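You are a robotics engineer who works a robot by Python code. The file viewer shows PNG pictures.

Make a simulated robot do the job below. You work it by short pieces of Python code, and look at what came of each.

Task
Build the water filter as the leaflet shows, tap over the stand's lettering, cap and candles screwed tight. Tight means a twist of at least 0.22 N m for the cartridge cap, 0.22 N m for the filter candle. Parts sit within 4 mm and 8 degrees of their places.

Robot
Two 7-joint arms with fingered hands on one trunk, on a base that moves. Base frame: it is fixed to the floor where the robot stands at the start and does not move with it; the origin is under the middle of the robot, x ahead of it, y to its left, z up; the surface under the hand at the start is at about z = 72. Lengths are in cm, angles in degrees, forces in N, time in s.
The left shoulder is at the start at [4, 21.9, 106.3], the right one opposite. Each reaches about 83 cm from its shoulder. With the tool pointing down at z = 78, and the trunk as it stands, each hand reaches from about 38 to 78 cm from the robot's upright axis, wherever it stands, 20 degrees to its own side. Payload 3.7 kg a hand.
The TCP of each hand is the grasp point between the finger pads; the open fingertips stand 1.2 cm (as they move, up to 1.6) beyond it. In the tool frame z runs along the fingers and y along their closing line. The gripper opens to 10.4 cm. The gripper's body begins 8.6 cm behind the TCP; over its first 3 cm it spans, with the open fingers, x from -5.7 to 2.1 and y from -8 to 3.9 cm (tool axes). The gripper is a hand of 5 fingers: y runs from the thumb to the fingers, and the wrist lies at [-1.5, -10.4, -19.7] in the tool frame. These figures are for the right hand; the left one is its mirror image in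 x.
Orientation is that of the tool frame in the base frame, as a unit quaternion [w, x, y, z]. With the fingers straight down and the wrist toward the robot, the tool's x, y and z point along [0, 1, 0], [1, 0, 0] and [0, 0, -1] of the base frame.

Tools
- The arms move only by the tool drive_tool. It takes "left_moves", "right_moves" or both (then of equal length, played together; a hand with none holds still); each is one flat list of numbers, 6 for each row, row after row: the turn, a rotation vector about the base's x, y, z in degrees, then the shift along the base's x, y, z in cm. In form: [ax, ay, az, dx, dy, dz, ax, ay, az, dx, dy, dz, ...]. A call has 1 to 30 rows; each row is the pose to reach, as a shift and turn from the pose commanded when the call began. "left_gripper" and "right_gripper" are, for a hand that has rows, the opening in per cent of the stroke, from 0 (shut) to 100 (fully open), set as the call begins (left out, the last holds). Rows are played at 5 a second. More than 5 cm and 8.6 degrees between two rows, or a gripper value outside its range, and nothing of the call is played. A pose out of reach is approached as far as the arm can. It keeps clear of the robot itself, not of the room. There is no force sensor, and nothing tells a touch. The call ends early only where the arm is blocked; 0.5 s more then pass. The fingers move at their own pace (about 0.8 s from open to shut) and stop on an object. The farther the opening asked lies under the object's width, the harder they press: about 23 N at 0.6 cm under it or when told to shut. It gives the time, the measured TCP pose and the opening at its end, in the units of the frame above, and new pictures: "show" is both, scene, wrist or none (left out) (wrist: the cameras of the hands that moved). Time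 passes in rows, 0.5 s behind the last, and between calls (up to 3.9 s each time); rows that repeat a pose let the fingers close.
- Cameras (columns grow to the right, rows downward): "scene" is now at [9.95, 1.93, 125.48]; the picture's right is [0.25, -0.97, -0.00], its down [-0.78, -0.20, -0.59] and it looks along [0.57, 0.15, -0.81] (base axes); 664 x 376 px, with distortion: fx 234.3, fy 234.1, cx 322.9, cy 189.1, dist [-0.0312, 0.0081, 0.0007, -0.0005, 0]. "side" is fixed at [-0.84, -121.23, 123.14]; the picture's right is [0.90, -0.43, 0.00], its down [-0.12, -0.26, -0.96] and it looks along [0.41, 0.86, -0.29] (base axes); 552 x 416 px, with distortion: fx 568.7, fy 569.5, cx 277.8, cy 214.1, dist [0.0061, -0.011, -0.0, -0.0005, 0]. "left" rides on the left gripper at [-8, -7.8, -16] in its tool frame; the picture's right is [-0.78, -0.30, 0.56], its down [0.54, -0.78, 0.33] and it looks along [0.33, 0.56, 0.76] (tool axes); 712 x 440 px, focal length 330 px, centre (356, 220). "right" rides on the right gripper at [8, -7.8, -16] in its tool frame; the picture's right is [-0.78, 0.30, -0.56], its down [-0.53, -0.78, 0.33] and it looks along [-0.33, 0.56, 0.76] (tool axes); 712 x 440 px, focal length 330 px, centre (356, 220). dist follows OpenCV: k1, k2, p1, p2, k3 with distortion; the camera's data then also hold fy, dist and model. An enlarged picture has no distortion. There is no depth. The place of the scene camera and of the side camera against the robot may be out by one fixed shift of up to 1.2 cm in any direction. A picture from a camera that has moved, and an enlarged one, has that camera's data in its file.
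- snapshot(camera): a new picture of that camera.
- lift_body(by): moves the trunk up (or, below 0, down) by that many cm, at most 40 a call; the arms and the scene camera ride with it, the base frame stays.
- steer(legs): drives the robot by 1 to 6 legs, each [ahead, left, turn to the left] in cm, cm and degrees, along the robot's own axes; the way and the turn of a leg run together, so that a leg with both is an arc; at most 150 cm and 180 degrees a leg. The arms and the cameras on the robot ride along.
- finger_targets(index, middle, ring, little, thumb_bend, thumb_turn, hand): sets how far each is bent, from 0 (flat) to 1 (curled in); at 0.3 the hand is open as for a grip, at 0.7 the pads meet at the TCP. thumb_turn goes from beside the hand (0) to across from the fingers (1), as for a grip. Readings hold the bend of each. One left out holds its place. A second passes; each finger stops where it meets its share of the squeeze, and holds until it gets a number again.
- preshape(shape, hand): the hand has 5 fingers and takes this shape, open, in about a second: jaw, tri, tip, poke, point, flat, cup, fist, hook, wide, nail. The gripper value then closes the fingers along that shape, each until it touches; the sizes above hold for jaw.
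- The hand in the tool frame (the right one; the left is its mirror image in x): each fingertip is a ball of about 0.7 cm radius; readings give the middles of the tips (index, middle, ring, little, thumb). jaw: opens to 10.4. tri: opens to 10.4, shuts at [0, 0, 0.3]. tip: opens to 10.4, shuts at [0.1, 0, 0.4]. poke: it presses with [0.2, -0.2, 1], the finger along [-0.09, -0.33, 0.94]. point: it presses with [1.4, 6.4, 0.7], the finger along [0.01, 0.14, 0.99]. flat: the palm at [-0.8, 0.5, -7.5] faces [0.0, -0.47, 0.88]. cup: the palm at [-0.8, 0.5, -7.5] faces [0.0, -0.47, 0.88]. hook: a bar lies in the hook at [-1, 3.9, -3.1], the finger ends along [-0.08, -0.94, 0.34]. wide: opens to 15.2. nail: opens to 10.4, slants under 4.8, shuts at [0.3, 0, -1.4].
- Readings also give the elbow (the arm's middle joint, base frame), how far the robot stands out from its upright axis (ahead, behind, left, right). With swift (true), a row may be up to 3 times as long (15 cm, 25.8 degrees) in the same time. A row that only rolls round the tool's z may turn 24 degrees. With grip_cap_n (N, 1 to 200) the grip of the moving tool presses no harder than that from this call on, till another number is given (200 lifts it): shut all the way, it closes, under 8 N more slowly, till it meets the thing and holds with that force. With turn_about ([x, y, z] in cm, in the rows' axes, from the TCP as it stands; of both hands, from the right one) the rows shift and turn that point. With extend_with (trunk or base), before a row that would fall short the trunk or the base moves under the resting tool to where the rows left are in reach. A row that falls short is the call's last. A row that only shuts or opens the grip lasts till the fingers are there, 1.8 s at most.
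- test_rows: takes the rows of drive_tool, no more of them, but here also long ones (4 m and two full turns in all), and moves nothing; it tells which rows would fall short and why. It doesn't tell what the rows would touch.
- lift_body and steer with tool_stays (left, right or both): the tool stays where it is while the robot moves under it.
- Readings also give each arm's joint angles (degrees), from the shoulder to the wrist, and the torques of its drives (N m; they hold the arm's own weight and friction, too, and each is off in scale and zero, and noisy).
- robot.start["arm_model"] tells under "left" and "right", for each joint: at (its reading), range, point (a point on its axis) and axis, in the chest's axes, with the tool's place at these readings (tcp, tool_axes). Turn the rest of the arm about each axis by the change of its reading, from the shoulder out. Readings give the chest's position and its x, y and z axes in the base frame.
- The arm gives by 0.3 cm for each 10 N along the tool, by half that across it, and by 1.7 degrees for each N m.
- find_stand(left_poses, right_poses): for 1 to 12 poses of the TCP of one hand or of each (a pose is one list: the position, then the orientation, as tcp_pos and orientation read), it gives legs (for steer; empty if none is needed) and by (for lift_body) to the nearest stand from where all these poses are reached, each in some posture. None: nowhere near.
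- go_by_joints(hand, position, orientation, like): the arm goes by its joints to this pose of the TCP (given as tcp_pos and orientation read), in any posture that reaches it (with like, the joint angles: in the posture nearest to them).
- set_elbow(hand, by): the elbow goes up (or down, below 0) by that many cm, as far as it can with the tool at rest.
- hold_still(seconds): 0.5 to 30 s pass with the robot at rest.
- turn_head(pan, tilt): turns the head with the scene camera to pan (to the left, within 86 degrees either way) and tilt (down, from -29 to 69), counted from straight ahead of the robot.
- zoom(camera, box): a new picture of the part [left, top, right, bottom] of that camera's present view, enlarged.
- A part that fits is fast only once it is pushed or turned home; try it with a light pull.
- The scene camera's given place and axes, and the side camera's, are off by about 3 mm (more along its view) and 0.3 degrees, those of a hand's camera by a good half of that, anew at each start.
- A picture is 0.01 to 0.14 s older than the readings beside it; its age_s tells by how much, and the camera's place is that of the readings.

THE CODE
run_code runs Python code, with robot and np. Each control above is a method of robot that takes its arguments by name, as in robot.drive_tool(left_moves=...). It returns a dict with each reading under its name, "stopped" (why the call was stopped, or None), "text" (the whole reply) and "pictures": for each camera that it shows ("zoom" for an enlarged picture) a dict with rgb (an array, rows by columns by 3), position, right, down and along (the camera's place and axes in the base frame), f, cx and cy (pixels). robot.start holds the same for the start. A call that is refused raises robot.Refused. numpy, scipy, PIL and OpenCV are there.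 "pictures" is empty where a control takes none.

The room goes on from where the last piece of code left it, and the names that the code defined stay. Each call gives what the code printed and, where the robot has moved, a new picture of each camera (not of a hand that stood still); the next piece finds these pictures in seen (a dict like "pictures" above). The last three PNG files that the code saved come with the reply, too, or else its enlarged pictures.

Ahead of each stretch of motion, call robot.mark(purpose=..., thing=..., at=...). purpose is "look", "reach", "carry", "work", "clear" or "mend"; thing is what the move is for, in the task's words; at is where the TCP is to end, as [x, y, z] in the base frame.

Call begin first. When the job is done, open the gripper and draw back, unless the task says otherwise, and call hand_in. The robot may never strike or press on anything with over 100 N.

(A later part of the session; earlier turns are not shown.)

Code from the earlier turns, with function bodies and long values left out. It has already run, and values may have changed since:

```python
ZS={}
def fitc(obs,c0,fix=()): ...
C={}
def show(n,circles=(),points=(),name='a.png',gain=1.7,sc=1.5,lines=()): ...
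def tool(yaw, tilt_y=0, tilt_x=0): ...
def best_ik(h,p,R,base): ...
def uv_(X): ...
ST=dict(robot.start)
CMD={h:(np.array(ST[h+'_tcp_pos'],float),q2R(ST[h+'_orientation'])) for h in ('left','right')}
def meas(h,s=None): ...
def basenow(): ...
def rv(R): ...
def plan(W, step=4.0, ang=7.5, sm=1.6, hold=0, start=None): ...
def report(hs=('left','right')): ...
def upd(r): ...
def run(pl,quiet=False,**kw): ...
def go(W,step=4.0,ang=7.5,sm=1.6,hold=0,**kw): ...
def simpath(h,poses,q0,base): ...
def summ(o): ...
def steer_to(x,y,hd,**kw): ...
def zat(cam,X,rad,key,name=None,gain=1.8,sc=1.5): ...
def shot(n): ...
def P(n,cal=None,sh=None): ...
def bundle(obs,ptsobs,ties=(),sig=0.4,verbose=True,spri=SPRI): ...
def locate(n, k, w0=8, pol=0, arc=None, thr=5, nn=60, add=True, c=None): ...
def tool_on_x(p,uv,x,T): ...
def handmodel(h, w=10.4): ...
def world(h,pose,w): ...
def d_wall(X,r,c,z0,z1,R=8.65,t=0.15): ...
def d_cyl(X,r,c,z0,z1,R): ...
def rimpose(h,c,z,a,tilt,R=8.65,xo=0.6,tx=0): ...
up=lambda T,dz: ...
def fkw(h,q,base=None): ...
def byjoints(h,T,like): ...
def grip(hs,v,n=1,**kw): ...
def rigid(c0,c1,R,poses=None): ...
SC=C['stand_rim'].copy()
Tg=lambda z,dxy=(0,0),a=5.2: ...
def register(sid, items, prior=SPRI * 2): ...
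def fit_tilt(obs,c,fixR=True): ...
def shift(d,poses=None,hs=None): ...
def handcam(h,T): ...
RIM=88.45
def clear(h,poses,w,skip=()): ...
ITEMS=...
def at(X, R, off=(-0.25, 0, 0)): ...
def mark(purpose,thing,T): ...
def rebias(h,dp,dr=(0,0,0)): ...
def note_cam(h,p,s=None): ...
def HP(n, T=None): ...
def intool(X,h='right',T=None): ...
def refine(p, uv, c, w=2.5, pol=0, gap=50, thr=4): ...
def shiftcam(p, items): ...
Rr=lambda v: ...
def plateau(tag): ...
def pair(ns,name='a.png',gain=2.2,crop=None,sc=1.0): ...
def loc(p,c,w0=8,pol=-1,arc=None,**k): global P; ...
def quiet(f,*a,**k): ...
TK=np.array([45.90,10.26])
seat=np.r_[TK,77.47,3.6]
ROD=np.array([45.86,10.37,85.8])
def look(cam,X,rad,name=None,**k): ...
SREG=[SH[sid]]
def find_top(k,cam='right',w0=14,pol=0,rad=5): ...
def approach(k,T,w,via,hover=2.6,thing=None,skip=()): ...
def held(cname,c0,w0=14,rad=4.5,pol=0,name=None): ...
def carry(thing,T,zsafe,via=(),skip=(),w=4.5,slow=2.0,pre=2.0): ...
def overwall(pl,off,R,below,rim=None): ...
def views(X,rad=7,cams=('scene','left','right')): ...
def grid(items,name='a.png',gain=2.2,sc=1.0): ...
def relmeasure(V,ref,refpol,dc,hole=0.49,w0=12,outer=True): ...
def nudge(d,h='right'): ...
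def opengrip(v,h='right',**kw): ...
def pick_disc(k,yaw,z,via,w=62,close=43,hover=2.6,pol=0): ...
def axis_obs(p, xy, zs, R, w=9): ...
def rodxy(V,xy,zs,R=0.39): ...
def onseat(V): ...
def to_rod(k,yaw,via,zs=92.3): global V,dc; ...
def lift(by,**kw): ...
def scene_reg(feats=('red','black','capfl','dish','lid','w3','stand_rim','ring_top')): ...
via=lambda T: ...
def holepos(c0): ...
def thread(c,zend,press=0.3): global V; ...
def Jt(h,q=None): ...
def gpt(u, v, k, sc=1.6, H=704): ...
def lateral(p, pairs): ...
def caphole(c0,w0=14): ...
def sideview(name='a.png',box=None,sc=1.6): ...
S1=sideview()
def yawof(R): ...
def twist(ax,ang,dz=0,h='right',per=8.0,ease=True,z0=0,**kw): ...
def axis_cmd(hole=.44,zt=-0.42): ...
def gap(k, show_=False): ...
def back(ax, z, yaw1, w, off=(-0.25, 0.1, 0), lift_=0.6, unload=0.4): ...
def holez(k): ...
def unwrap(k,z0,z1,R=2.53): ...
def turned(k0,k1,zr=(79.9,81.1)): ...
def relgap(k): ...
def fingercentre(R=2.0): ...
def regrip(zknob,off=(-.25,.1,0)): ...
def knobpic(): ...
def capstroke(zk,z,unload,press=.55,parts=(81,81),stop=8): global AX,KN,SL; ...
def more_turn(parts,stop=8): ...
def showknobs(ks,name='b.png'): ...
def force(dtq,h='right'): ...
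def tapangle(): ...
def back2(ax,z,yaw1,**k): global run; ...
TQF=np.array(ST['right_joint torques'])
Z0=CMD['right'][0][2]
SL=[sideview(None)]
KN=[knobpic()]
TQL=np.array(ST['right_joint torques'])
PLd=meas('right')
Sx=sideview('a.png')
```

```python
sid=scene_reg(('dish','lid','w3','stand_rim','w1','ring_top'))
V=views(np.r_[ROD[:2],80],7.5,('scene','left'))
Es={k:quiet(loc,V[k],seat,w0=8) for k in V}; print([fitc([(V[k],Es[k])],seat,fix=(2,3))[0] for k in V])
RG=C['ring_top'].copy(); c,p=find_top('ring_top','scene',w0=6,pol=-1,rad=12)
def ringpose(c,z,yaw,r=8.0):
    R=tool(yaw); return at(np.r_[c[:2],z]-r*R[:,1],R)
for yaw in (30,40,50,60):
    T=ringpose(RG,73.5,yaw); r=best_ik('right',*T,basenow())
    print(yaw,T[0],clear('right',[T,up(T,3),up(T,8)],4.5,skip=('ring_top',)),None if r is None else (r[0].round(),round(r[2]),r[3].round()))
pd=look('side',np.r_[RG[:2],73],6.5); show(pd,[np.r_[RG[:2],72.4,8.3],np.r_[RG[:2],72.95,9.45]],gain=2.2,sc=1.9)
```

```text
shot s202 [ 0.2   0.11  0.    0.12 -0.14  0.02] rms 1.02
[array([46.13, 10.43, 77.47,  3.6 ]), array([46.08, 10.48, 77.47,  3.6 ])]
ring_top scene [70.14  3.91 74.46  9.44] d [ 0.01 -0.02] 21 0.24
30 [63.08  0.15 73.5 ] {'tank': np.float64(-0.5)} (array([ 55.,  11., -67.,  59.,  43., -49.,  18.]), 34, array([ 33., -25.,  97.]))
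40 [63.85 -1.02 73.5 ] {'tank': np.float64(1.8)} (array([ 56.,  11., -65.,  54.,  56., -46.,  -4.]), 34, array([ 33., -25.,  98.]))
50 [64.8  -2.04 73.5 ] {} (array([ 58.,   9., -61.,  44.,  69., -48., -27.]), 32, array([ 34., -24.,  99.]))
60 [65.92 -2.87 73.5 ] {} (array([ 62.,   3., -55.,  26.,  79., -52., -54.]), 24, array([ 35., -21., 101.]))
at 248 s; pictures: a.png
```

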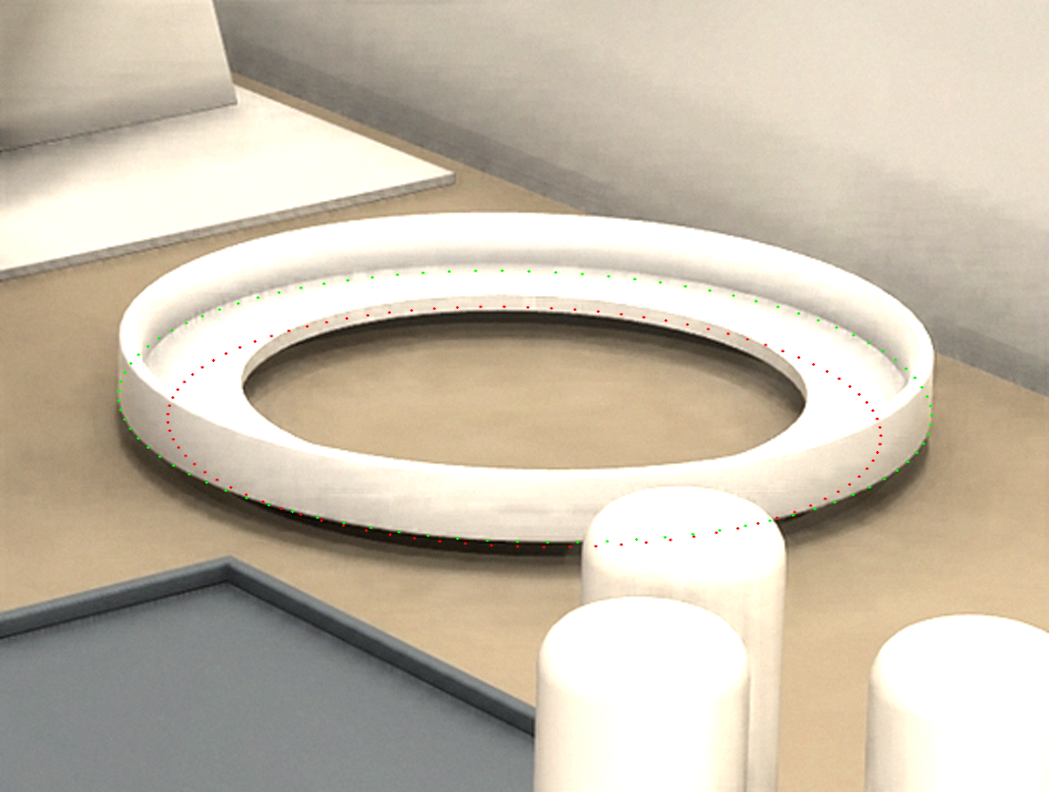

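```python
import inspect
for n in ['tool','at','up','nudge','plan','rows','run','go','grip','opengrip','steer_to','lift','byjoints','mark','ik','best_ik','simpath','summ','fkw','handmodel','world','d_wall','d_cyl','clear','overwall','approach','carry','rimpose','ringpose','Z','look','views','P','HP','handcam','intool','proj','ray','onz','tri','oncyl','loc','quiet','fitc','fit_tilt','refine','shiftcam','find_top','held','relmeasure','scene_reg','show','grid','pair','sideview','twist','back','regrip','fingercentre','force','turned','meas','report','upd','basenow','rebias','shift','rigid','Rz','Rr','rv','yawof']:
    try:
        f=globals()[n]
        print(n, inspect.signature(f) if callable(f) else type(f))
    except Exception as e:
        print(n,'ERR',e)
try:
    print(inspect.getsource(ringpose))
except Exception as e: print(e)
print(ITEMS); print(C.keys()); print(CMD); print(SREG)
p=robot.snapshot(camera='scene')['pictures']['scene']
from PIL import Image
Image.fromarray(p['rgb']).resize((1328,752)).save('s.png')
```

```text
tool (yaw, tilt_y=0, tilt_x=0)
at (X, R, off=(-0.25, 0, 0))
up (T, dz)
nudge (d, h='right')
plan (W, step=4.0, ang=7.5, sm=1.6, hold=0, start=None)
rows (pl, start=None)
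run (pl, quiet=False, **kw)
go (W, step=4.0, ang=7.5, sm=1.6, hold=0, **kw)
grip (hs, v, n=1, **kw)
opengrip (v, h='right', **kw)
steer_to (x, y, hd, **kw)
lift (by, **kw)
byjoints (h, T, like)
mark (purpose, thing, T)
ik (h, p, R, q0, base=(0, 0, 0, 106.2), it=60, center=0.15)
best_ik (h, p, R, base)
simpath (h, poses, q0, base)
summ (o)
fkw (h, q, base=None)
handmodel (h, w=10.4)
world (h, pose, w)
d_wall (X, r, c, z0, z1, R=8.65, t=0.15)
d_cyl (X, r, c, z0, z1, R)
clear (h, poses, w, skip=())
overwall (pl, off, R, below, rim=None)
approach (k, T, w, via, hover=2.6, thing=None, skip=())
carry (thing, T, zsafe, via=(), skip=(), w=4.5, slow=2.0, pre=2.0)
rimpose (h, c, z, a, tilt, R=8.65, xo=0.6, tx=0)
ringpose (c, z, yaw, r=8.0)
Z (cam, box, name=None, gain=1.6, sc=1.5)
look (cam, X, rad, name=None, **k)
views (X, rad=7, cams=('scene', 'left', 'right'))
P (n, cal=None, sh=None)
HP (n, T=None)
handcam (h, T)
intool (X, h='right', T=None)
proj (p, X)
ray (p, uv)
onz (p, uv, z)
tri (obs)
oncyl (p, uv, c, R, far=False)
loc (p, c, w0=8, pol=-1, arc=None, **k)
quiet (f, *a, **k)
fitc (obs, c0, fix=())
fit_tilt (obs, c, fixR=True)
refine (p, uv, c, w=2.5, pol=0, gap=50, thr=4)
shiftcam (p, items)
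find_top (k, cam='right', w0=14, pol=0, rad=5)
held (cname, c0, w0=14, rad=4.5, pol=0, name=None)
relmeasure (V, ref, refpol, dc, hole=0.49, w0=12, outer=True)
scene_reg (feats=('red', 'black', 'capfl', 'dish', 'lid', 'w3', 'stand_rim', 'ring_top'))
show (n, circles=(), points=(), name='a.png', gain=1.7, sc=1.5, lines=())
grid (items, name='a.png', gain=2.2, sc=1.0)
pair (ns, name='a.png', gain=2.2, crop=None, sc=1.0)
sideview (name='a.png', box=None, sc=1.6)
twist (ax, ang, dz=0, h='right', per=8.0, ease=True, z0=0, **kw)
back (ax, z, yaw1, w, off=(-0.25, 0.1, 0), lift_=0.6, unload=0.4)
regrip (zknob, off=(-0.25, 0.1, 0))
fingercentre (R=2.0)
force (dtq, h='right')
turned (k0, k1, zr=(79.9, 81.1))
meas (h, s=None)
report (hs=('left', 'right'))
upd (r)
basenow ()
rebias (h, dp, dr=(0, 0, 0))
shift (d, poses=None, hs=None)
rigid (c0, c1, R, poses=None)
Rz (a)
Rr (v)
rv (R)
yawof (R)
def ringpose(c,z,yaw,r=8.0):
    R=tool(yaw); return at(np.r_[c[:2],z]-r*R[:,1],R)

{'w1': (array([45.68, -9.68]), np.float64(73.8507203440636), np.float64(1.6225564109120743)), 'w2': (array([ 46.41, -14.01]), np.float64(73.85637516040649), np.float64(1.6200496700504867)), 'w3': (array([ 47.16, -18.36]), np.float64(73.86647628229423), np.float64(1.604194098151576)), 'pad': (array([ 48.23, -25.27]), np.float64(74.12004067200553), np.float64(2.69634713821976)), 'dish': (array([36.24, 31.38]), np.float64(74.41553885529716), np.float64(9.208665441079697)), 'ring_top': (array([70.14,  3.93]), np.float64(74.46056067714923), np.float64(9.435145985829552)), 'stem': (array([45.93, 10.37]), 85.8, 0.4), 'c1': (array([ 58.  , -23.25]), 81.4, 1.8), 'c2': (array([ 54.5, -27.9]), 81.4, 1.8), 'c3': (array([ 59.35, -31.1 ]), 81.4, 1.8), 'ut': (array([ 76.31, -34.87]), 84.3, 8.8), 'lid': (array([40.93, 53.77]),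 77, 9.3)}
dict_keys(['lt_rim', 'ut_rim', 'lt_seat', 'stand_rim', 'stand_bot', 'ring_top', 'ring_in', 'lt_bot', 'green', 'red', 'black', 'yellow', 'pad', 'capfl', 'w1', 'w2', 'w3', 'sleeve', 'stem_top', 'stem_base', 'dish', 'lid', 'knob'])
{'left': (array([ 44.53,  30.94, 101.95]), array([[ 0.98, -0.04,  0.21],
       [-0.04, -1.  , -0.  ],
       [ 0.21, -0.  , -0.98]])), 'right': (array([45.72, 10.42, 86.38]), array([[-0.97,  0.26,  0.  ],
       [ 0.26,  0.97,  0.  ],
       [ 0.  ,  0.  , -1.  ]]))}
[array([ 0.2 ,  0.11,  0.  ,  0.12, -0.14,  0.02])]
at 248 s; pictures: s.png
```

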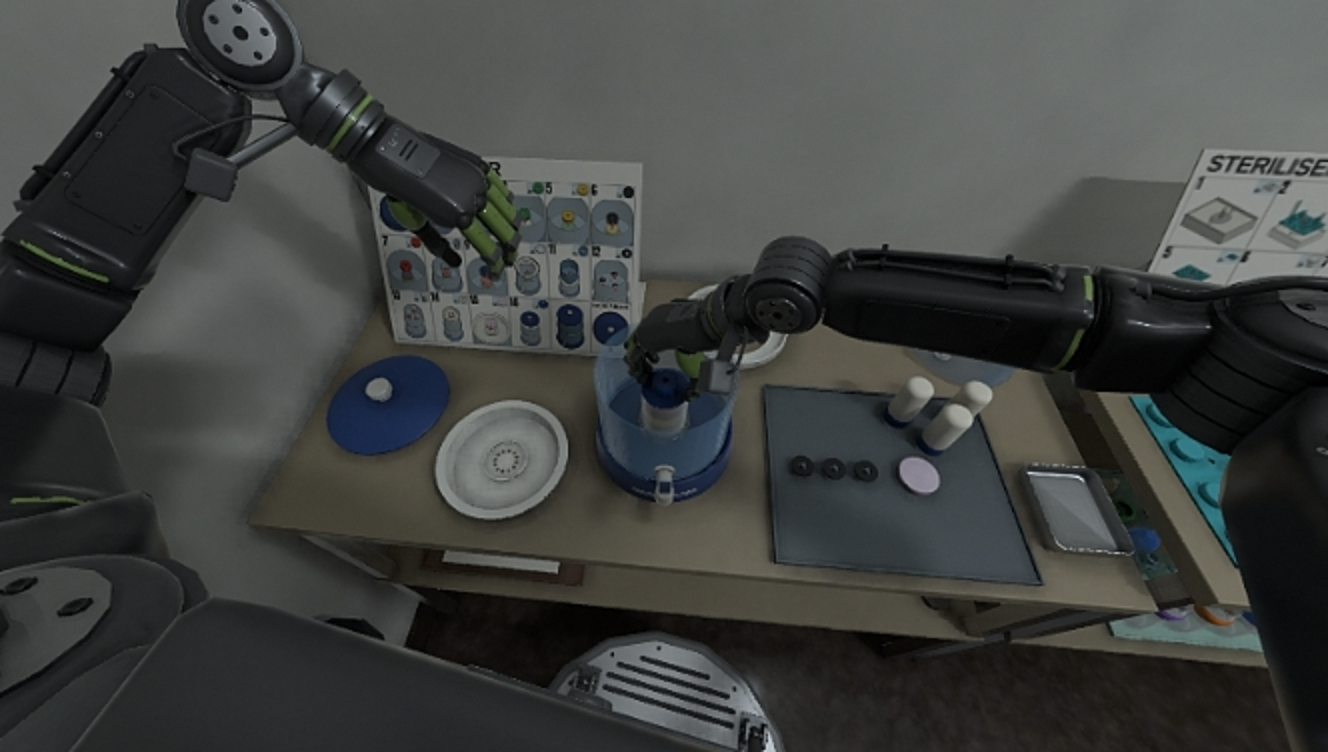

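```python
Image.new('RGB',(8,8)).save('n.png')
```

```text
at 248 s; pictures: n.png
```

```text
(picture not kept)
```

```python
print(C)
Image.new('RGB',(8,8)).save('n.png')
```

```text
{'lt_rim': array([ 75.08, -15.38,  84.59,   8.79]), 'ut_rim': array([ 76.31, -34.87,  84.31,   8.8 ]), 'lt_seat': array([ 75.05, -15.4 ,  73.64,   3.59]), 'stand_rim': array([45.73, 10.06, 77.05,  9.47]), 'stand_bot': array([45.53,  9.97, 72.62,  9.95]), 'ring_top': array([70.14,  3.93, 74.46,  9.44]), 'ring_in': array([70.15,  3.9 , 73.21,  6.6 ]), 'lt_bot': array([ 74.93, -15.34,  72.56,   8.76]), 'green': array([ 41.21, -34.29,  74.28,   2.53]), 'red': array([ 39.94, -26.68,  74.29,   2.53]), 'black': array([ 36.82, -17.46,  74.28,   2.53]), 'yellow': array([ 57.44, -15.75,  74.27,   2.54]), 'pad': array([ 48.23, -25.27,  74.12,   2.7 ]), 'capfl': array([ 49.6 , -32.89,  73.08,   3.  ]), 'w1': array([45.68, -9.68, 73.85,  1.62]), 'w2': array([ 46.41, -14.01,  73.86,   1.62]), 'w3': array([ 47.16, -18.36,  73.87,   1.6 ]), 'sleeve': array([ 39.14, -10.14,  79.95,   3.  ]), 'stem_top': array([54.5 , -8.62, 74.56,  2.71]), 'stem_base': array([51.67, -8.2 , 73.91,  3.11]), 'dish': array([36.24, 31.38, 74.42,  9.21]), 'lid': array([40.93, 53.77, 72.75,  9.31]), 'knob': array([40.56, 52.61, 77.53,  1.75])}
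at 248 s; pictures: n.png
```

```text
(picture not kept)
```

```python
print(list(ZS.keys())[:60])
print(ST.keys())
Image.new('RGB',(8,8)).save('n.png')
```

```text
['s_tank', 's_tank2', 's_stand', 'd_tanks', 'd_tray', 'd_left', 'r_tank', 'r_trayA', 'r_trayB', 'l_tank', 'l_ring', 'l_stand', 'd_hand', 's_base', 'd_low', 's_shelf', 's_left', 's_tray', 'd_base', 's_base2', 's_letter', 'd_ring', 's_tap', 'l2_tank', 'l2_ring', 'r2_tank', 'r2_tray', 's2_tray', 's2_tank', 's2_stand', 'r_full', 'l_full', 'r3_a', 'l3_a', 'l3_b', 'r3_b', 'r4_a', 'l4_a', 's5_a', 's5_b', 's5_c', 'r5_a', 'l5_a', 's6_a', 'r6_a', 'l6_a', 's6_b', 's6_c', 'd6', 'd6_a', 's6_z', 'l6_z', 's7_b', 's7_c', 's7_a', 'r7_a', 'l7_a', 'r8_a', 's8_b', 's8_c']
dict_keys(['stopped', 'text', 't', 'left_tcp_pos', 'left_orientation', 'left_gripper_width', 'left_shape', 'left_bend', 'left_fingertips', 'left_joint angles', 'left_joint torques', 'left_elbow', 'right_tcp_pos', 'right_orientation', 'right_gripper_width', 'right_shape', 'right_bend', 'right_fingertips', 'right_joint angles', 'right_joint torques', 'right_elbow', 'trunk travel left (down, up)', 'robot x, y, heading', 'stands out', 'chest position', 'chest axes', 'head pan, tilt', 'pictures', 'arm_model', "left joints allow a turn about the tool's z of", "right joints allow a turn about the tool's z of"])
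at 248 s; pictures: n.png
```

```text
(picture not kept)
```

```python
T=ringpose(RG,73.55,47); T0=CMD['right']
pl1=plan({'right':[up(T0,2.5)+(2.5,),up(T0,8),(np.array([56,1.5,94.0]),tool(58)),up(T,11),up(T,4.5)+(2.8,)]})
print(len(pl1['right']),clear('right',pl1['right'][2:],4.9,skip=('stem',)),summ(simpath('right',pl1['right']+[T],ST['right_joint angles'],basenow())))
print([round(min(d_wall(*world('right',t,4.9),TK,76,RIM) for t in [p]),1) for p in pl1['right']])
print(T[0])
Image.new('RGB',(8,8)).save('n.png')
```

```text
13 {} err 0.00 margin 33 elbow 47..96 v -37..-30 z>99
[np.float64(2.5), np.float64(3.7), np.float64(5.6), np.float64(5.7), np.float64(4.6), np.float64(4.6), np.float64(5.6), np.float64(7.4), np.float64(9.9), np.float64(11.1), np.float64(8.7), np.float64(6.7), np.float64(6.1)]
[64.5  -1.75 73.55]
at 248 s; pictures: n.png
```

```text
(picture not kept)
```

```python
mark('clear','cartridge cap',up(T0,8)); run({'right':pl1['right'][:3]},quiet=True) if False else None
mark('reach','collar ring',T); run(pl1)
r=robot.preshape(shape='tri',hand='right'); upd(r); print(ST['right_fingertips'],ST['right_gripper_width'])
SREG[0]=np.zeros(6) if False else SREG[0]
ps=look('scene',np.r_[SC[:2],82],16); pr=look('right',np.r_[RG[:2],73.5],13); pl_=look('left',np.r_[SC[:2],84],14)
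grid([(ps,[C['stand_rim'],np.r_[TK[:2],RIM,8.8]],[]),(pr,[C['ring_top'],C['ring_in']],[]),(pl_,[np.r_[TK[:2],RIM,8.8],C['stand_rim']],[])],sc=1.3,gain=1.8)
```

```text
t 251.3 stopped None base [  2.23   1.02   0.3  114.45]
  right tcp [64.15 -1.9  77.91] err [-0.35 -0.15 -0.14] rot err [ 0.    0.   -0.07] w 4.92 q [76, 17, -98, 58, 89, -36, -7] elb [36, -28, 107]
[[0.87, 5.57, 0.42], [-0.81, 5.79, 0.41], [-2.47, -0.68, -5.06], [-3.66, -0.89, -5.72], [0.04, -5.89, 0.17]] 9.62
at 256 s; pictures: scene, right, side, a.png
```

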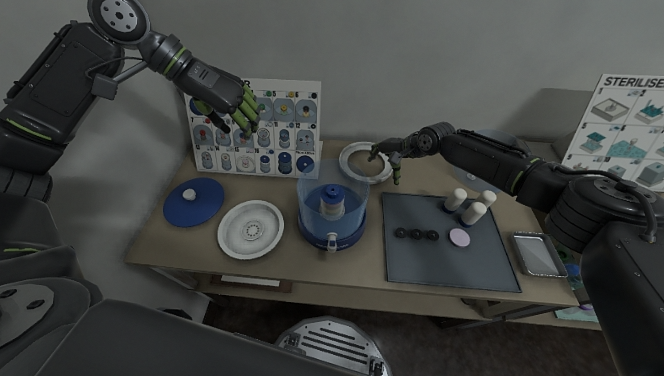

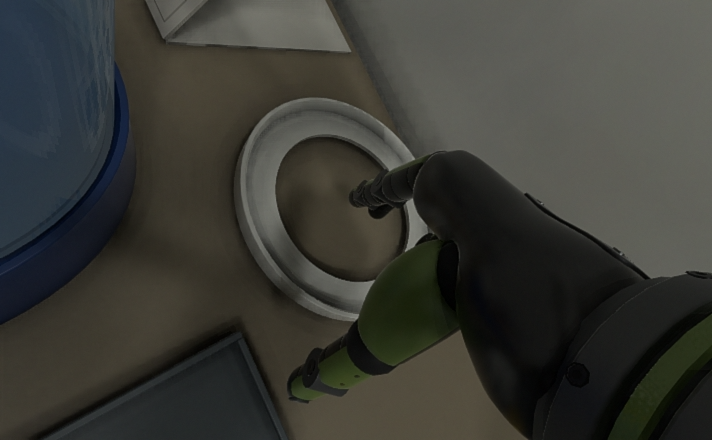

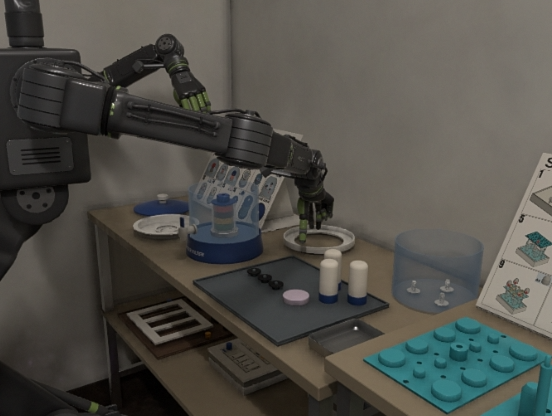

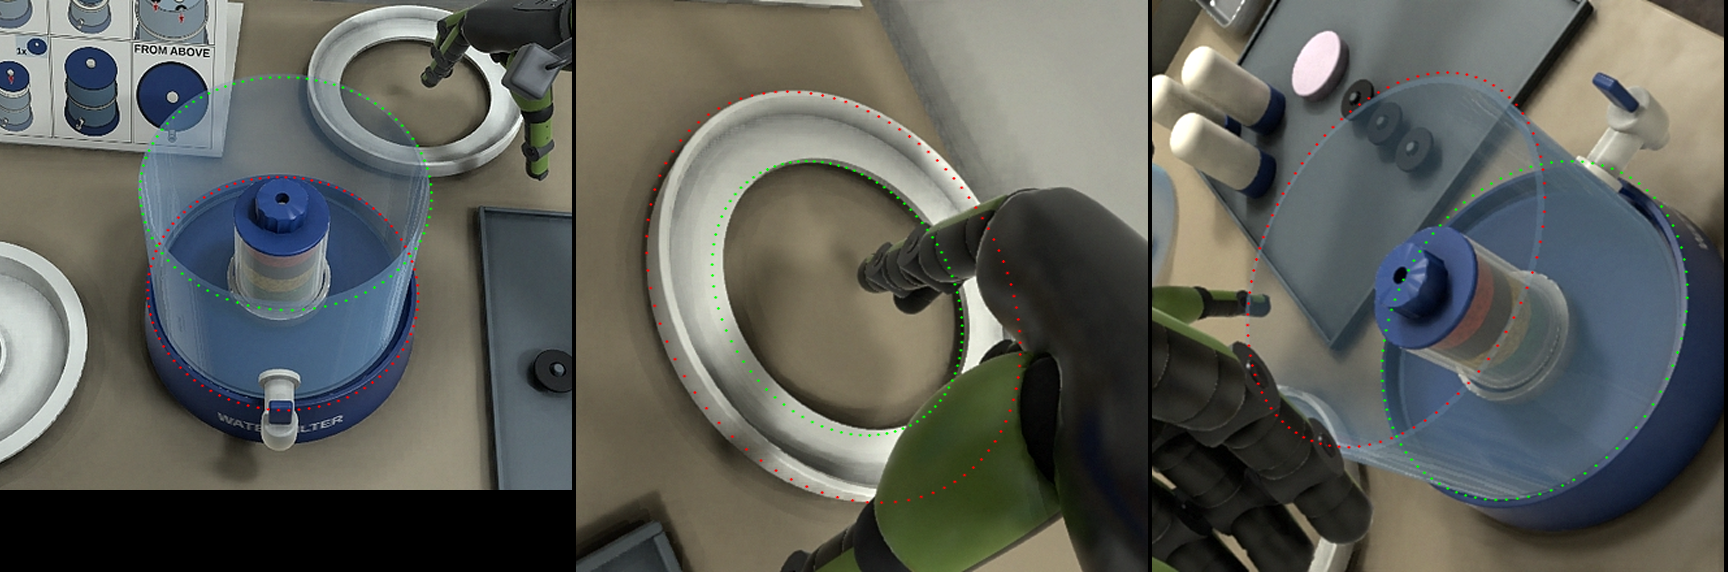

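```python
report()
SREG[0]=np.zeros(6)
sid=scene_reg(('dish','lid','w1','w2','w3','pad','ring_top'))
ps=look('scene',np.r_[SC[:2],82],15)
for nm,c,pol,arc in [('stand_rim',C['stand_rim'],0,(95,290)),('rim',np.r_[TK[:2],RIM,8.8],0,None),('stand_bot',C['stand_bot'],0,(125,260))]:
    e=quiet(loc,ps,c,w0=5,pol=pol,arc=arc); cf,er=fitc([(ps,e)],c,fix=(2,3)); print('scene',nm,cf,len(e),er)
pl_=look('left',np.r_[SC[:2],84],14)
for nm,c,pol,arc in [('stand_rim',C['stand_rim'],0,None),('rim',np.r_[TK[:2],RIM,8.8],0,None)]:
    e=quiet(loc,pl_,c,w0=6,pol=pol,arc=arc); cf,er=fitc([(pl_,e)],c,fix=(2,3)); print('left',nm,cf,len(e),er)
pr=look('right',np.r_[RG[:2],73.5],13)
for nm in ('ring_top','ring_in'):
    e=quiet(loc,pr,C[nm],w0=12,pol=0); cf,er=fitc([(pr,e)],C[nm],fix=(2,3)); print('right',nm,cf,len(e),er, fitc([(pr,e)],C[nm],fix=(3,)))
ps2=look('scene',np.r_[SC[:2],76],11); show(ps2,[C['stand_rim'],np.r_[TK[:2],76.25,8.8]],sc=2.2,gain=2.2)
```

```text
t 252.2 stopped None base [  2.23   1.02   0.3  114.45]
  left tcp [ 44.74  30.91 102.  ] err [ 0.21 -0.03  0.05] rot err [0.04 0.17 0.15] w 3.36 q [58, 67, -35, 102, 111, -90, -62] elb [18, 52, 109]
  right tcp [64.19 -1.81 77.93] err [-0.31 -0.06 -0.12] rot err [-0.11  0.04 -0.07] w 9.62 q [76, 17, -98, 58, 89, -36, -7] elb [36, -28, 107]
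shot s203 [ 0.19  0.08  0.05  0.1  -0.15  0.02] rms 0.68
scene stand_rim [45.91 10.23 77.05  9.47] 44 0.29
scene rim [46.14 10.45 88.45  8.8 ] 33 0.36
scene stand_bot [45.68 10.21 72.62  9.95] 48 0.29
left stand_rim [45.93 10.35 77.05  9.47] 38 0.25
left rim [46.06 10.48 88.45  8.8 ] 10 0.18
right ring_top [70.61  4.05 74.46  9.44] 21 0.27 (array([70.44,  3.87, 74.66,  9.44]), 0.07)
right ring_in [70.66  4.03 73.21  6.6 ] 38 0.6 (array([70.59,  3.99, 73.36,  6.6 ]), 0.2)
at 272 s; pictures: a.png
```

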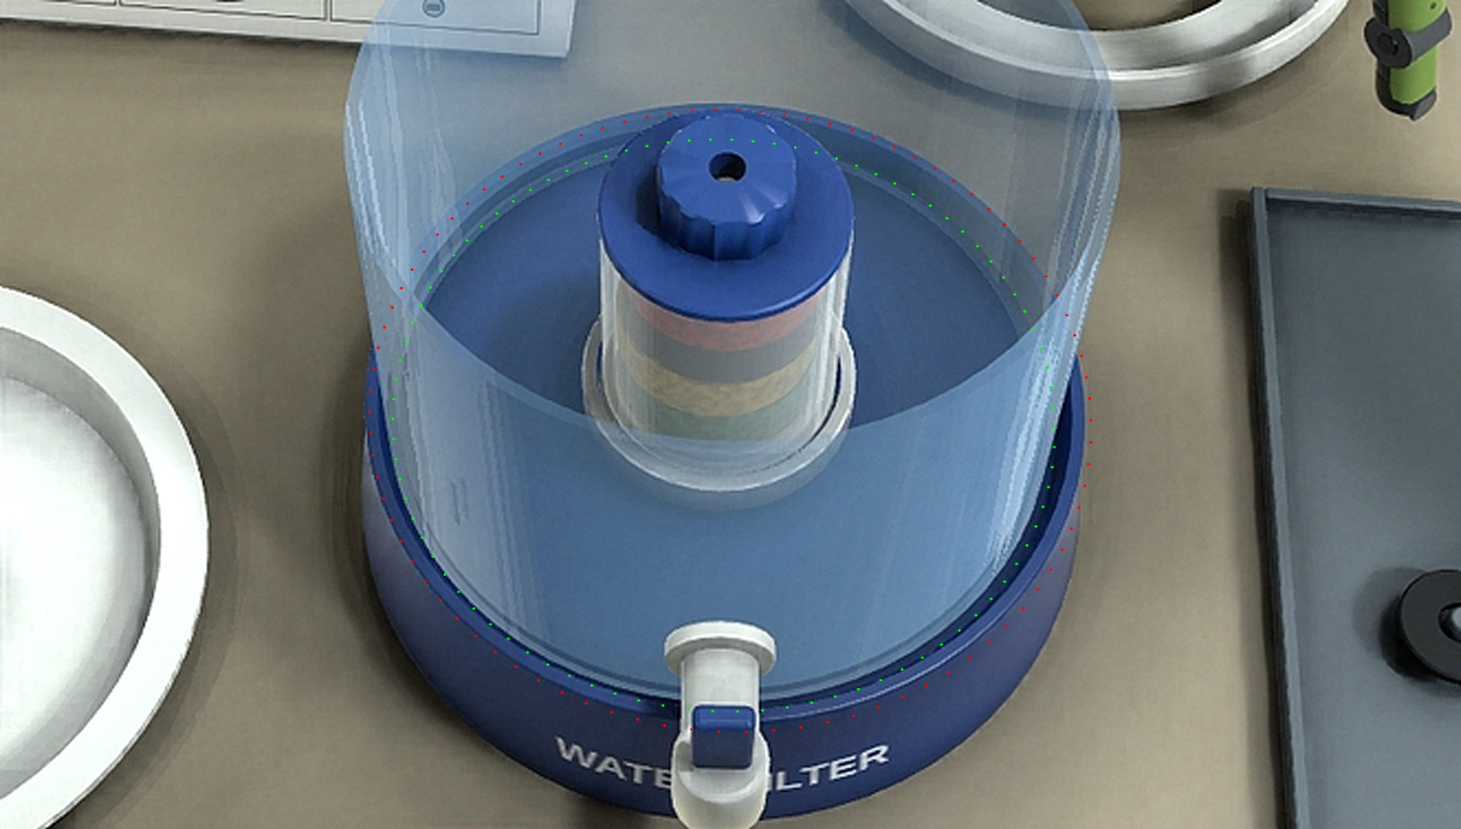

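```python
pl2=look('left',np.r_[46,10.4,82],6); ps3=look('scene',np.r_[46,10.4,82],6)
for nm,c,arc in [('capfl',[46,10.4,84.9,3.0],None),('hole',[46,10.4,86.8,.44],None),('seat',[46.1,10.45,77.47,3.6],None)]:
    obs=[]
    for p in (pl2,ps3):
        e=quiet(loc,p,c,w0=14,pol=0,arc=arc); obs.append((p,e)); print(nm,len(e),fitc([(p,e)],c,fix=(2,3)))
    print('  both',fitc(obs,c,fix=(3,)))
grid([(pl2,[[46.1,10.45,77.47,3.6],[46,10.4,86.8,.44]],[]),(ps3,[[46.1,10.45,77.47,3.6],[46,10.4,86.8,.44]],[])],sc=1.8)
```

```text
capfl 43 (array([46.03, 10.31, 84.9 ,  3.  ]), 0.73)
capfl 29 (array([45.82, 10.41, 84.9 ,  3.  ]), 0.53)
  both (array([46.  , 10.34, 84.93,  3.  ]), 2.12)
hole 60 (array([45.91, 10.58, 86.8 ,  0.44]), 0.5)
hole 52 (array([45.88, 10.43, 86.8 ,  0.44]), 0.33)
  both (array([45.96, 10.45, 86.67,  0.44]), 0.41)
seat 41 (array([46.07, 10.47, 77.47,  3.6 ]), 0.52)
seat 40 (array([46.11, 10.46, 77.47,  3.6 ]), 0.19)
  both (array([46.08, 10.47, 77.48,  3.6 ]), 0.49)
at 276 s; pictures: a.png
```

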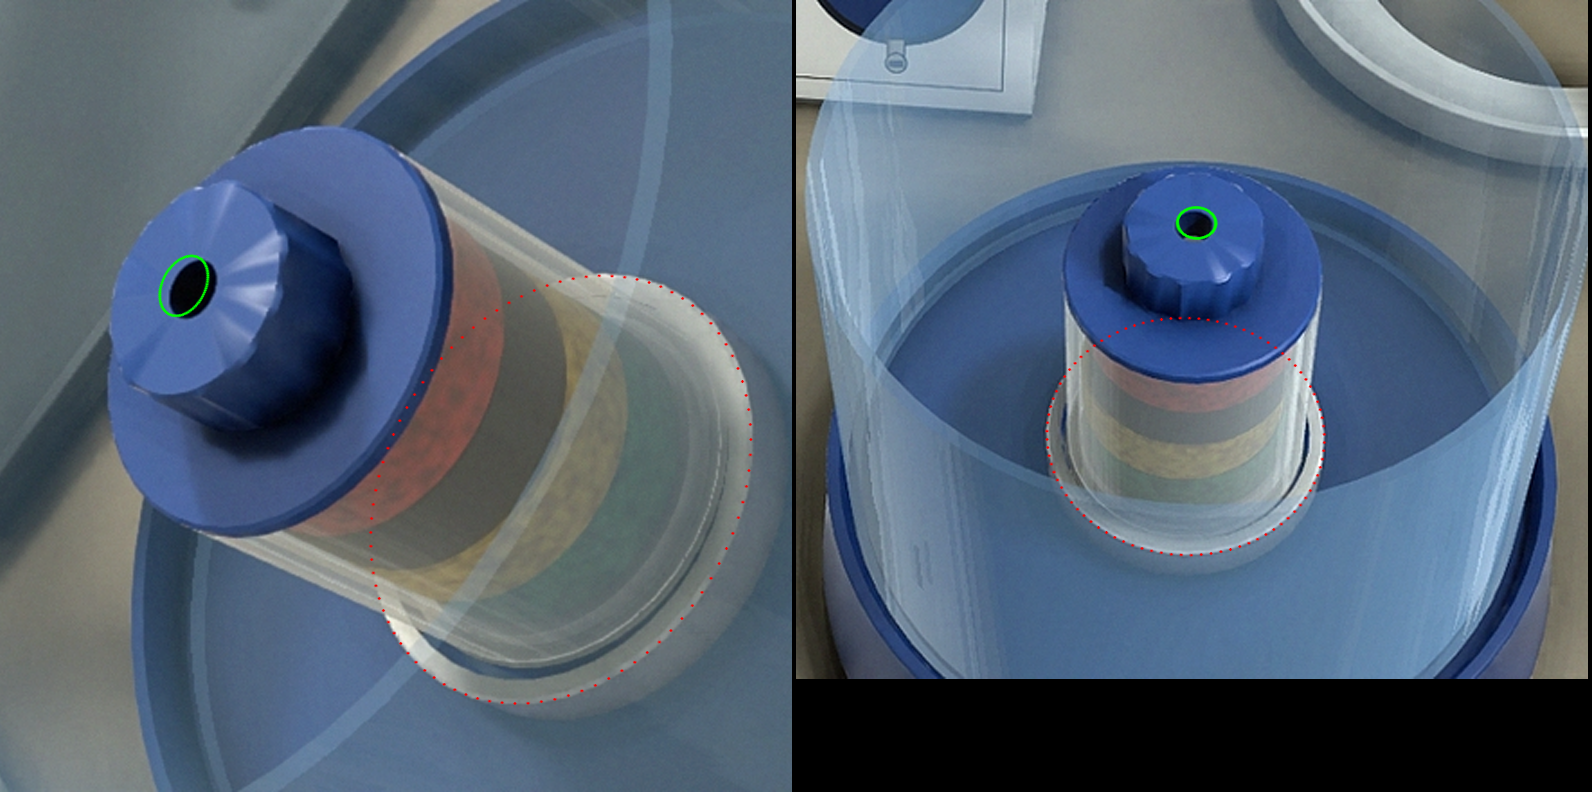

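```python
SC=np.array([45.91,10.27]); TK=np.array([46.09,10.47]); ROD=np.array([45.96,10.45]); C['stand_rim'][:2]=SC
rebias('right',(-.35,-.05,-.14))
T=ringpose(RG,73.82,47); mark('reach','collar ring',T)
go({'right':[up(T,2.2)+(1.2,),T+(1.2,)]},right_gripper=48); print(ST['right_fingertips'])
pr=look('right',CMD['right'][0],8); pd=look('side',CMD['right'][0],7)
grid([(pr,[C['ring_top'],C['ring_in']],[]),(pd,[],[])],sc=1.6,gain=2)
```

```text
t 278.1 stopped None base [  2.32   1.1    0.3  114.4 ]
  right tcp [64.78 -1.88 73.82] err [ 0.28 -0.13  0.  ] rot err [ 0.    0.   -0.07] w 4.87 q [72, 13, -98, 48, 94, -33, -15] elb [36, -26, 104]
[[0.82, 3.24, 0.4], [-0.88, 3.08, 0.33], [-2.43, -0.67, -5.55], [-3.59, -0.78, -6.23], [0.06, -3.13, 0.35]]
at 278 s; pictures: scene, right, side, a.png
```

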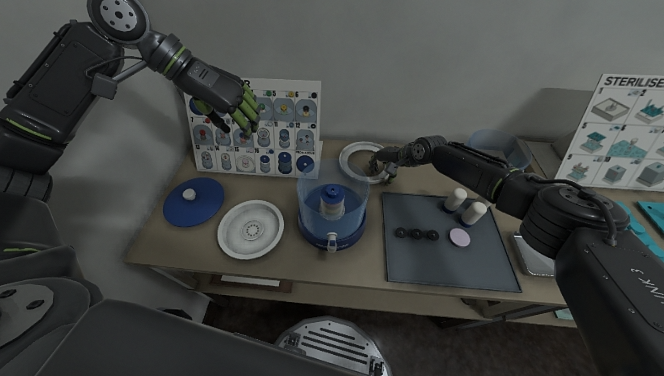

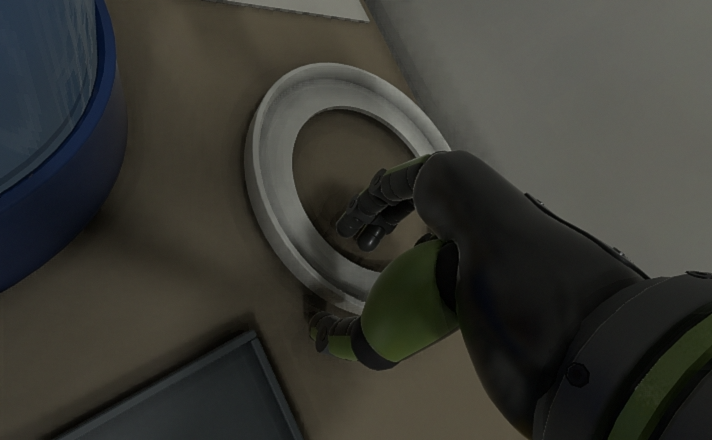

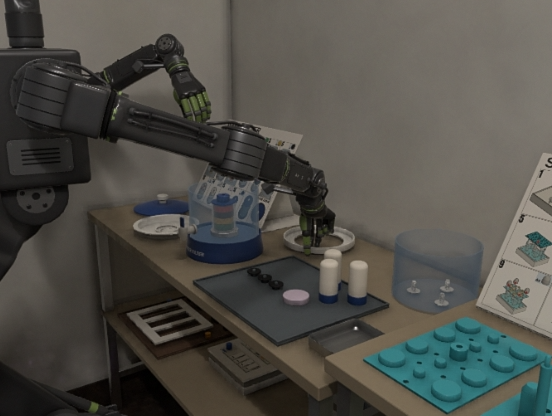

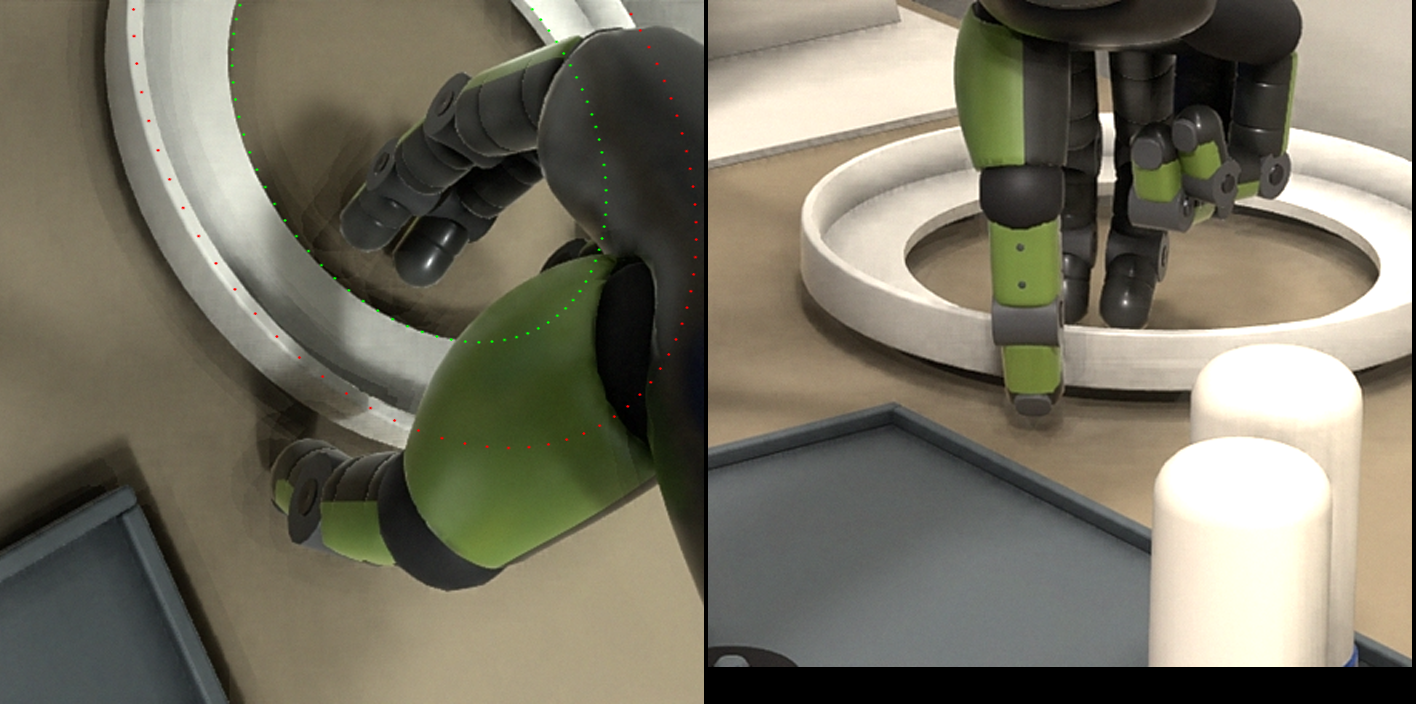

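```python
run({'right':[nudge((-.15,.05,-.28))]},quiet=True)
grip(['right'],0)
pr=look('right',np.r_[RG[:2],73.5],12); pd=look('side',np.r_[RG[:2],73.5],11)
for nm in ('ring_top','ring_in'):
    e=quiet(loc,pr,C[nm],w0=12,pol=0); print('right',nm,fitc([(pr,e)],C[nm],fix=(2,3)),len(e),fit_tilt([(pr,e,0,C[nm][3])],C[nm]))
grid([(pr,[C['ring_top'],C['ring_in']],[]),(pd,[C['ring_top']],[])],sc=1.6,gain=2)
```

```text
t 280.5 stopped None base [  2.32   1.1    0.3  114.4 ]
  right tcp [64.42 -1.76 73.58] err [ 0.07 -0.06  0.04] rot err [ 0.    0.   -0.07] w 2.13 q [71, 13, -98, 49, 93, -32, -14] elb [36, -26, 104]
  tips [[0.82, 1.76, 0.43], [-0.9, 1.74, 0.42], [-2.57, -0.69, -6.0], [-3.66, -0.71, -6.63], [-0.05, -2.03, 0.29]]
right ring_top (array([69.88,  3.85, 74.46,  9.44]), 0.37) 32 (array([69.9 ,  3.91, 74.43, -0.31, -0.04]), 0.11)
right ring_in (array([69.95,  3.92, 73.21,  6.6 ]), 0.19) 36 (array([69.92,  3.9 , 73.25, -0.31,  0.04]), 0.14)
at 281 s; pictures: scene, right, side, a.png
```

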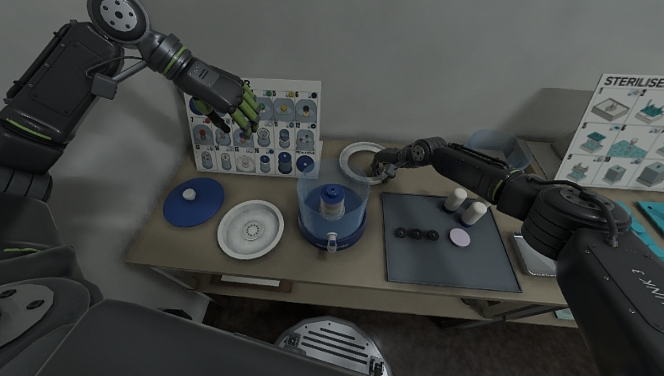

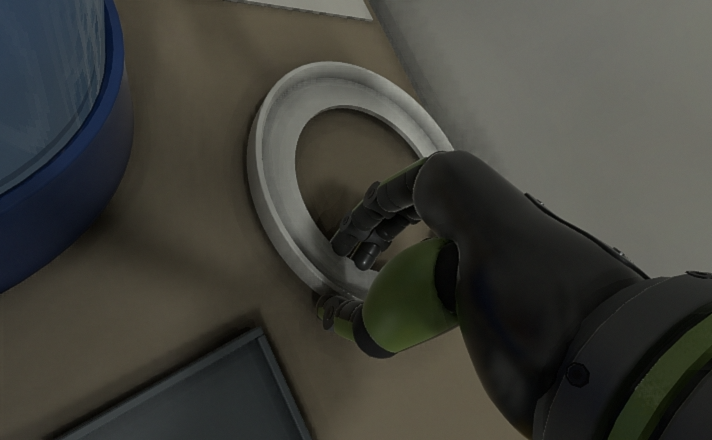

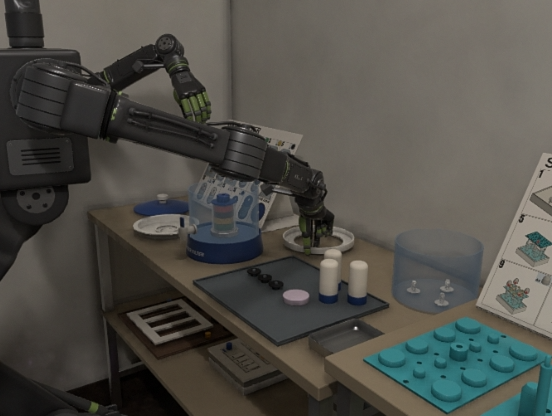

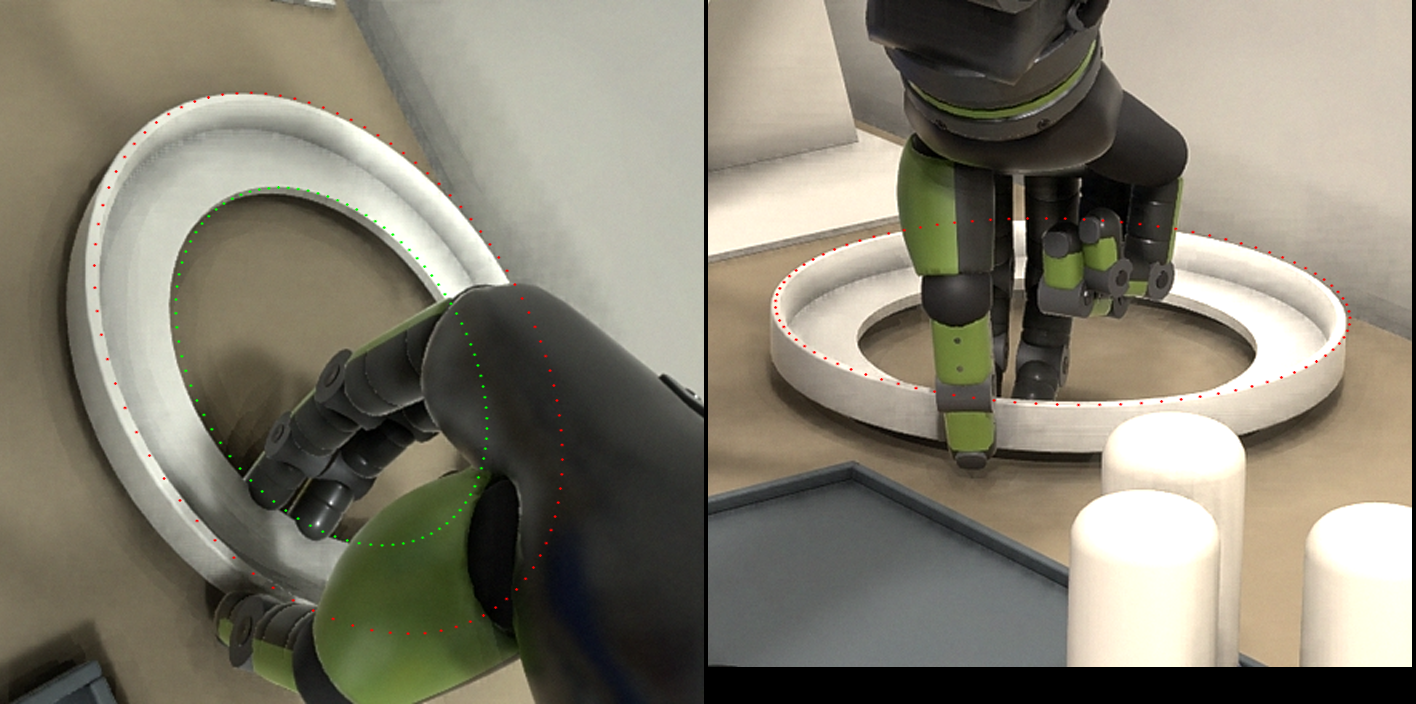

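```python
ring_in_tool=intool([69.91,3.9,74.45]); print(ring_in_tool)
Tp=at(np.r_[46.0,10.38,88.45+1.6],CMD['right'][1],ring_in_tool); mark('carry','collar ring',Tp)
T0=CMD['right']; go({'right':[up(T0,1.0)+(1.0,),up(T0,4)+(2.5,)]}); print(ST['right_fingertips'])
def ringheld(name='a.png',w0=16):
    c=CMD['right'][0]+CMD['right'][1]@ring_in_tool; ct=np.r_[c,9.44]; ci=np.r_[c-[0,0,1.22],6.6]
    pr=look('right',c,12); e1=quiet(loc,pr,ct,w0=w0,pol=0); e2=quiet(loc,pr,ci,w0=w0,pol=0)
    x,er=fit_tilt([(pr,e1,0,9.44),(pr,e2,-1.22,6.6)],ct); print('ring',x,er,len(e1),len(e2),'in tool',intool(x))
    pd=look('side',c,12); grid([(pr,[ct,ci],[]),(pd,[ct],[])],sc=1.6,gain=2,name=name); return x,pr,pd
x,pr,pd=ringheld()
```

```text
[-0.25  7.89 -0.91]
t 282.0 stopped None base [  2.32   1.09   0.3  114.4 ]
  right tcp [64.59 -1.7  77.55] err [0.24 0.   0.01] rot err [ 0.06 -0.15 -0.07] w 1.85 q [76, 16, -98, 56, 90, -35, -8] elb [36, -28, 107]
[[0.62, 1.63, 0.39], [-0.9, 1.74, 0.42], [-2.46, -0.42, -6.57], [-3.59, -0.65, -7.06], [0.04, -1.55, 0.18]]
ring [66.62  1.11 82.61 -6.79 14.51] 6.01 6 7 in tool [ 0.26  3.61 -5.07]
at 282 s; pictures: scene, right, side, a.png
```

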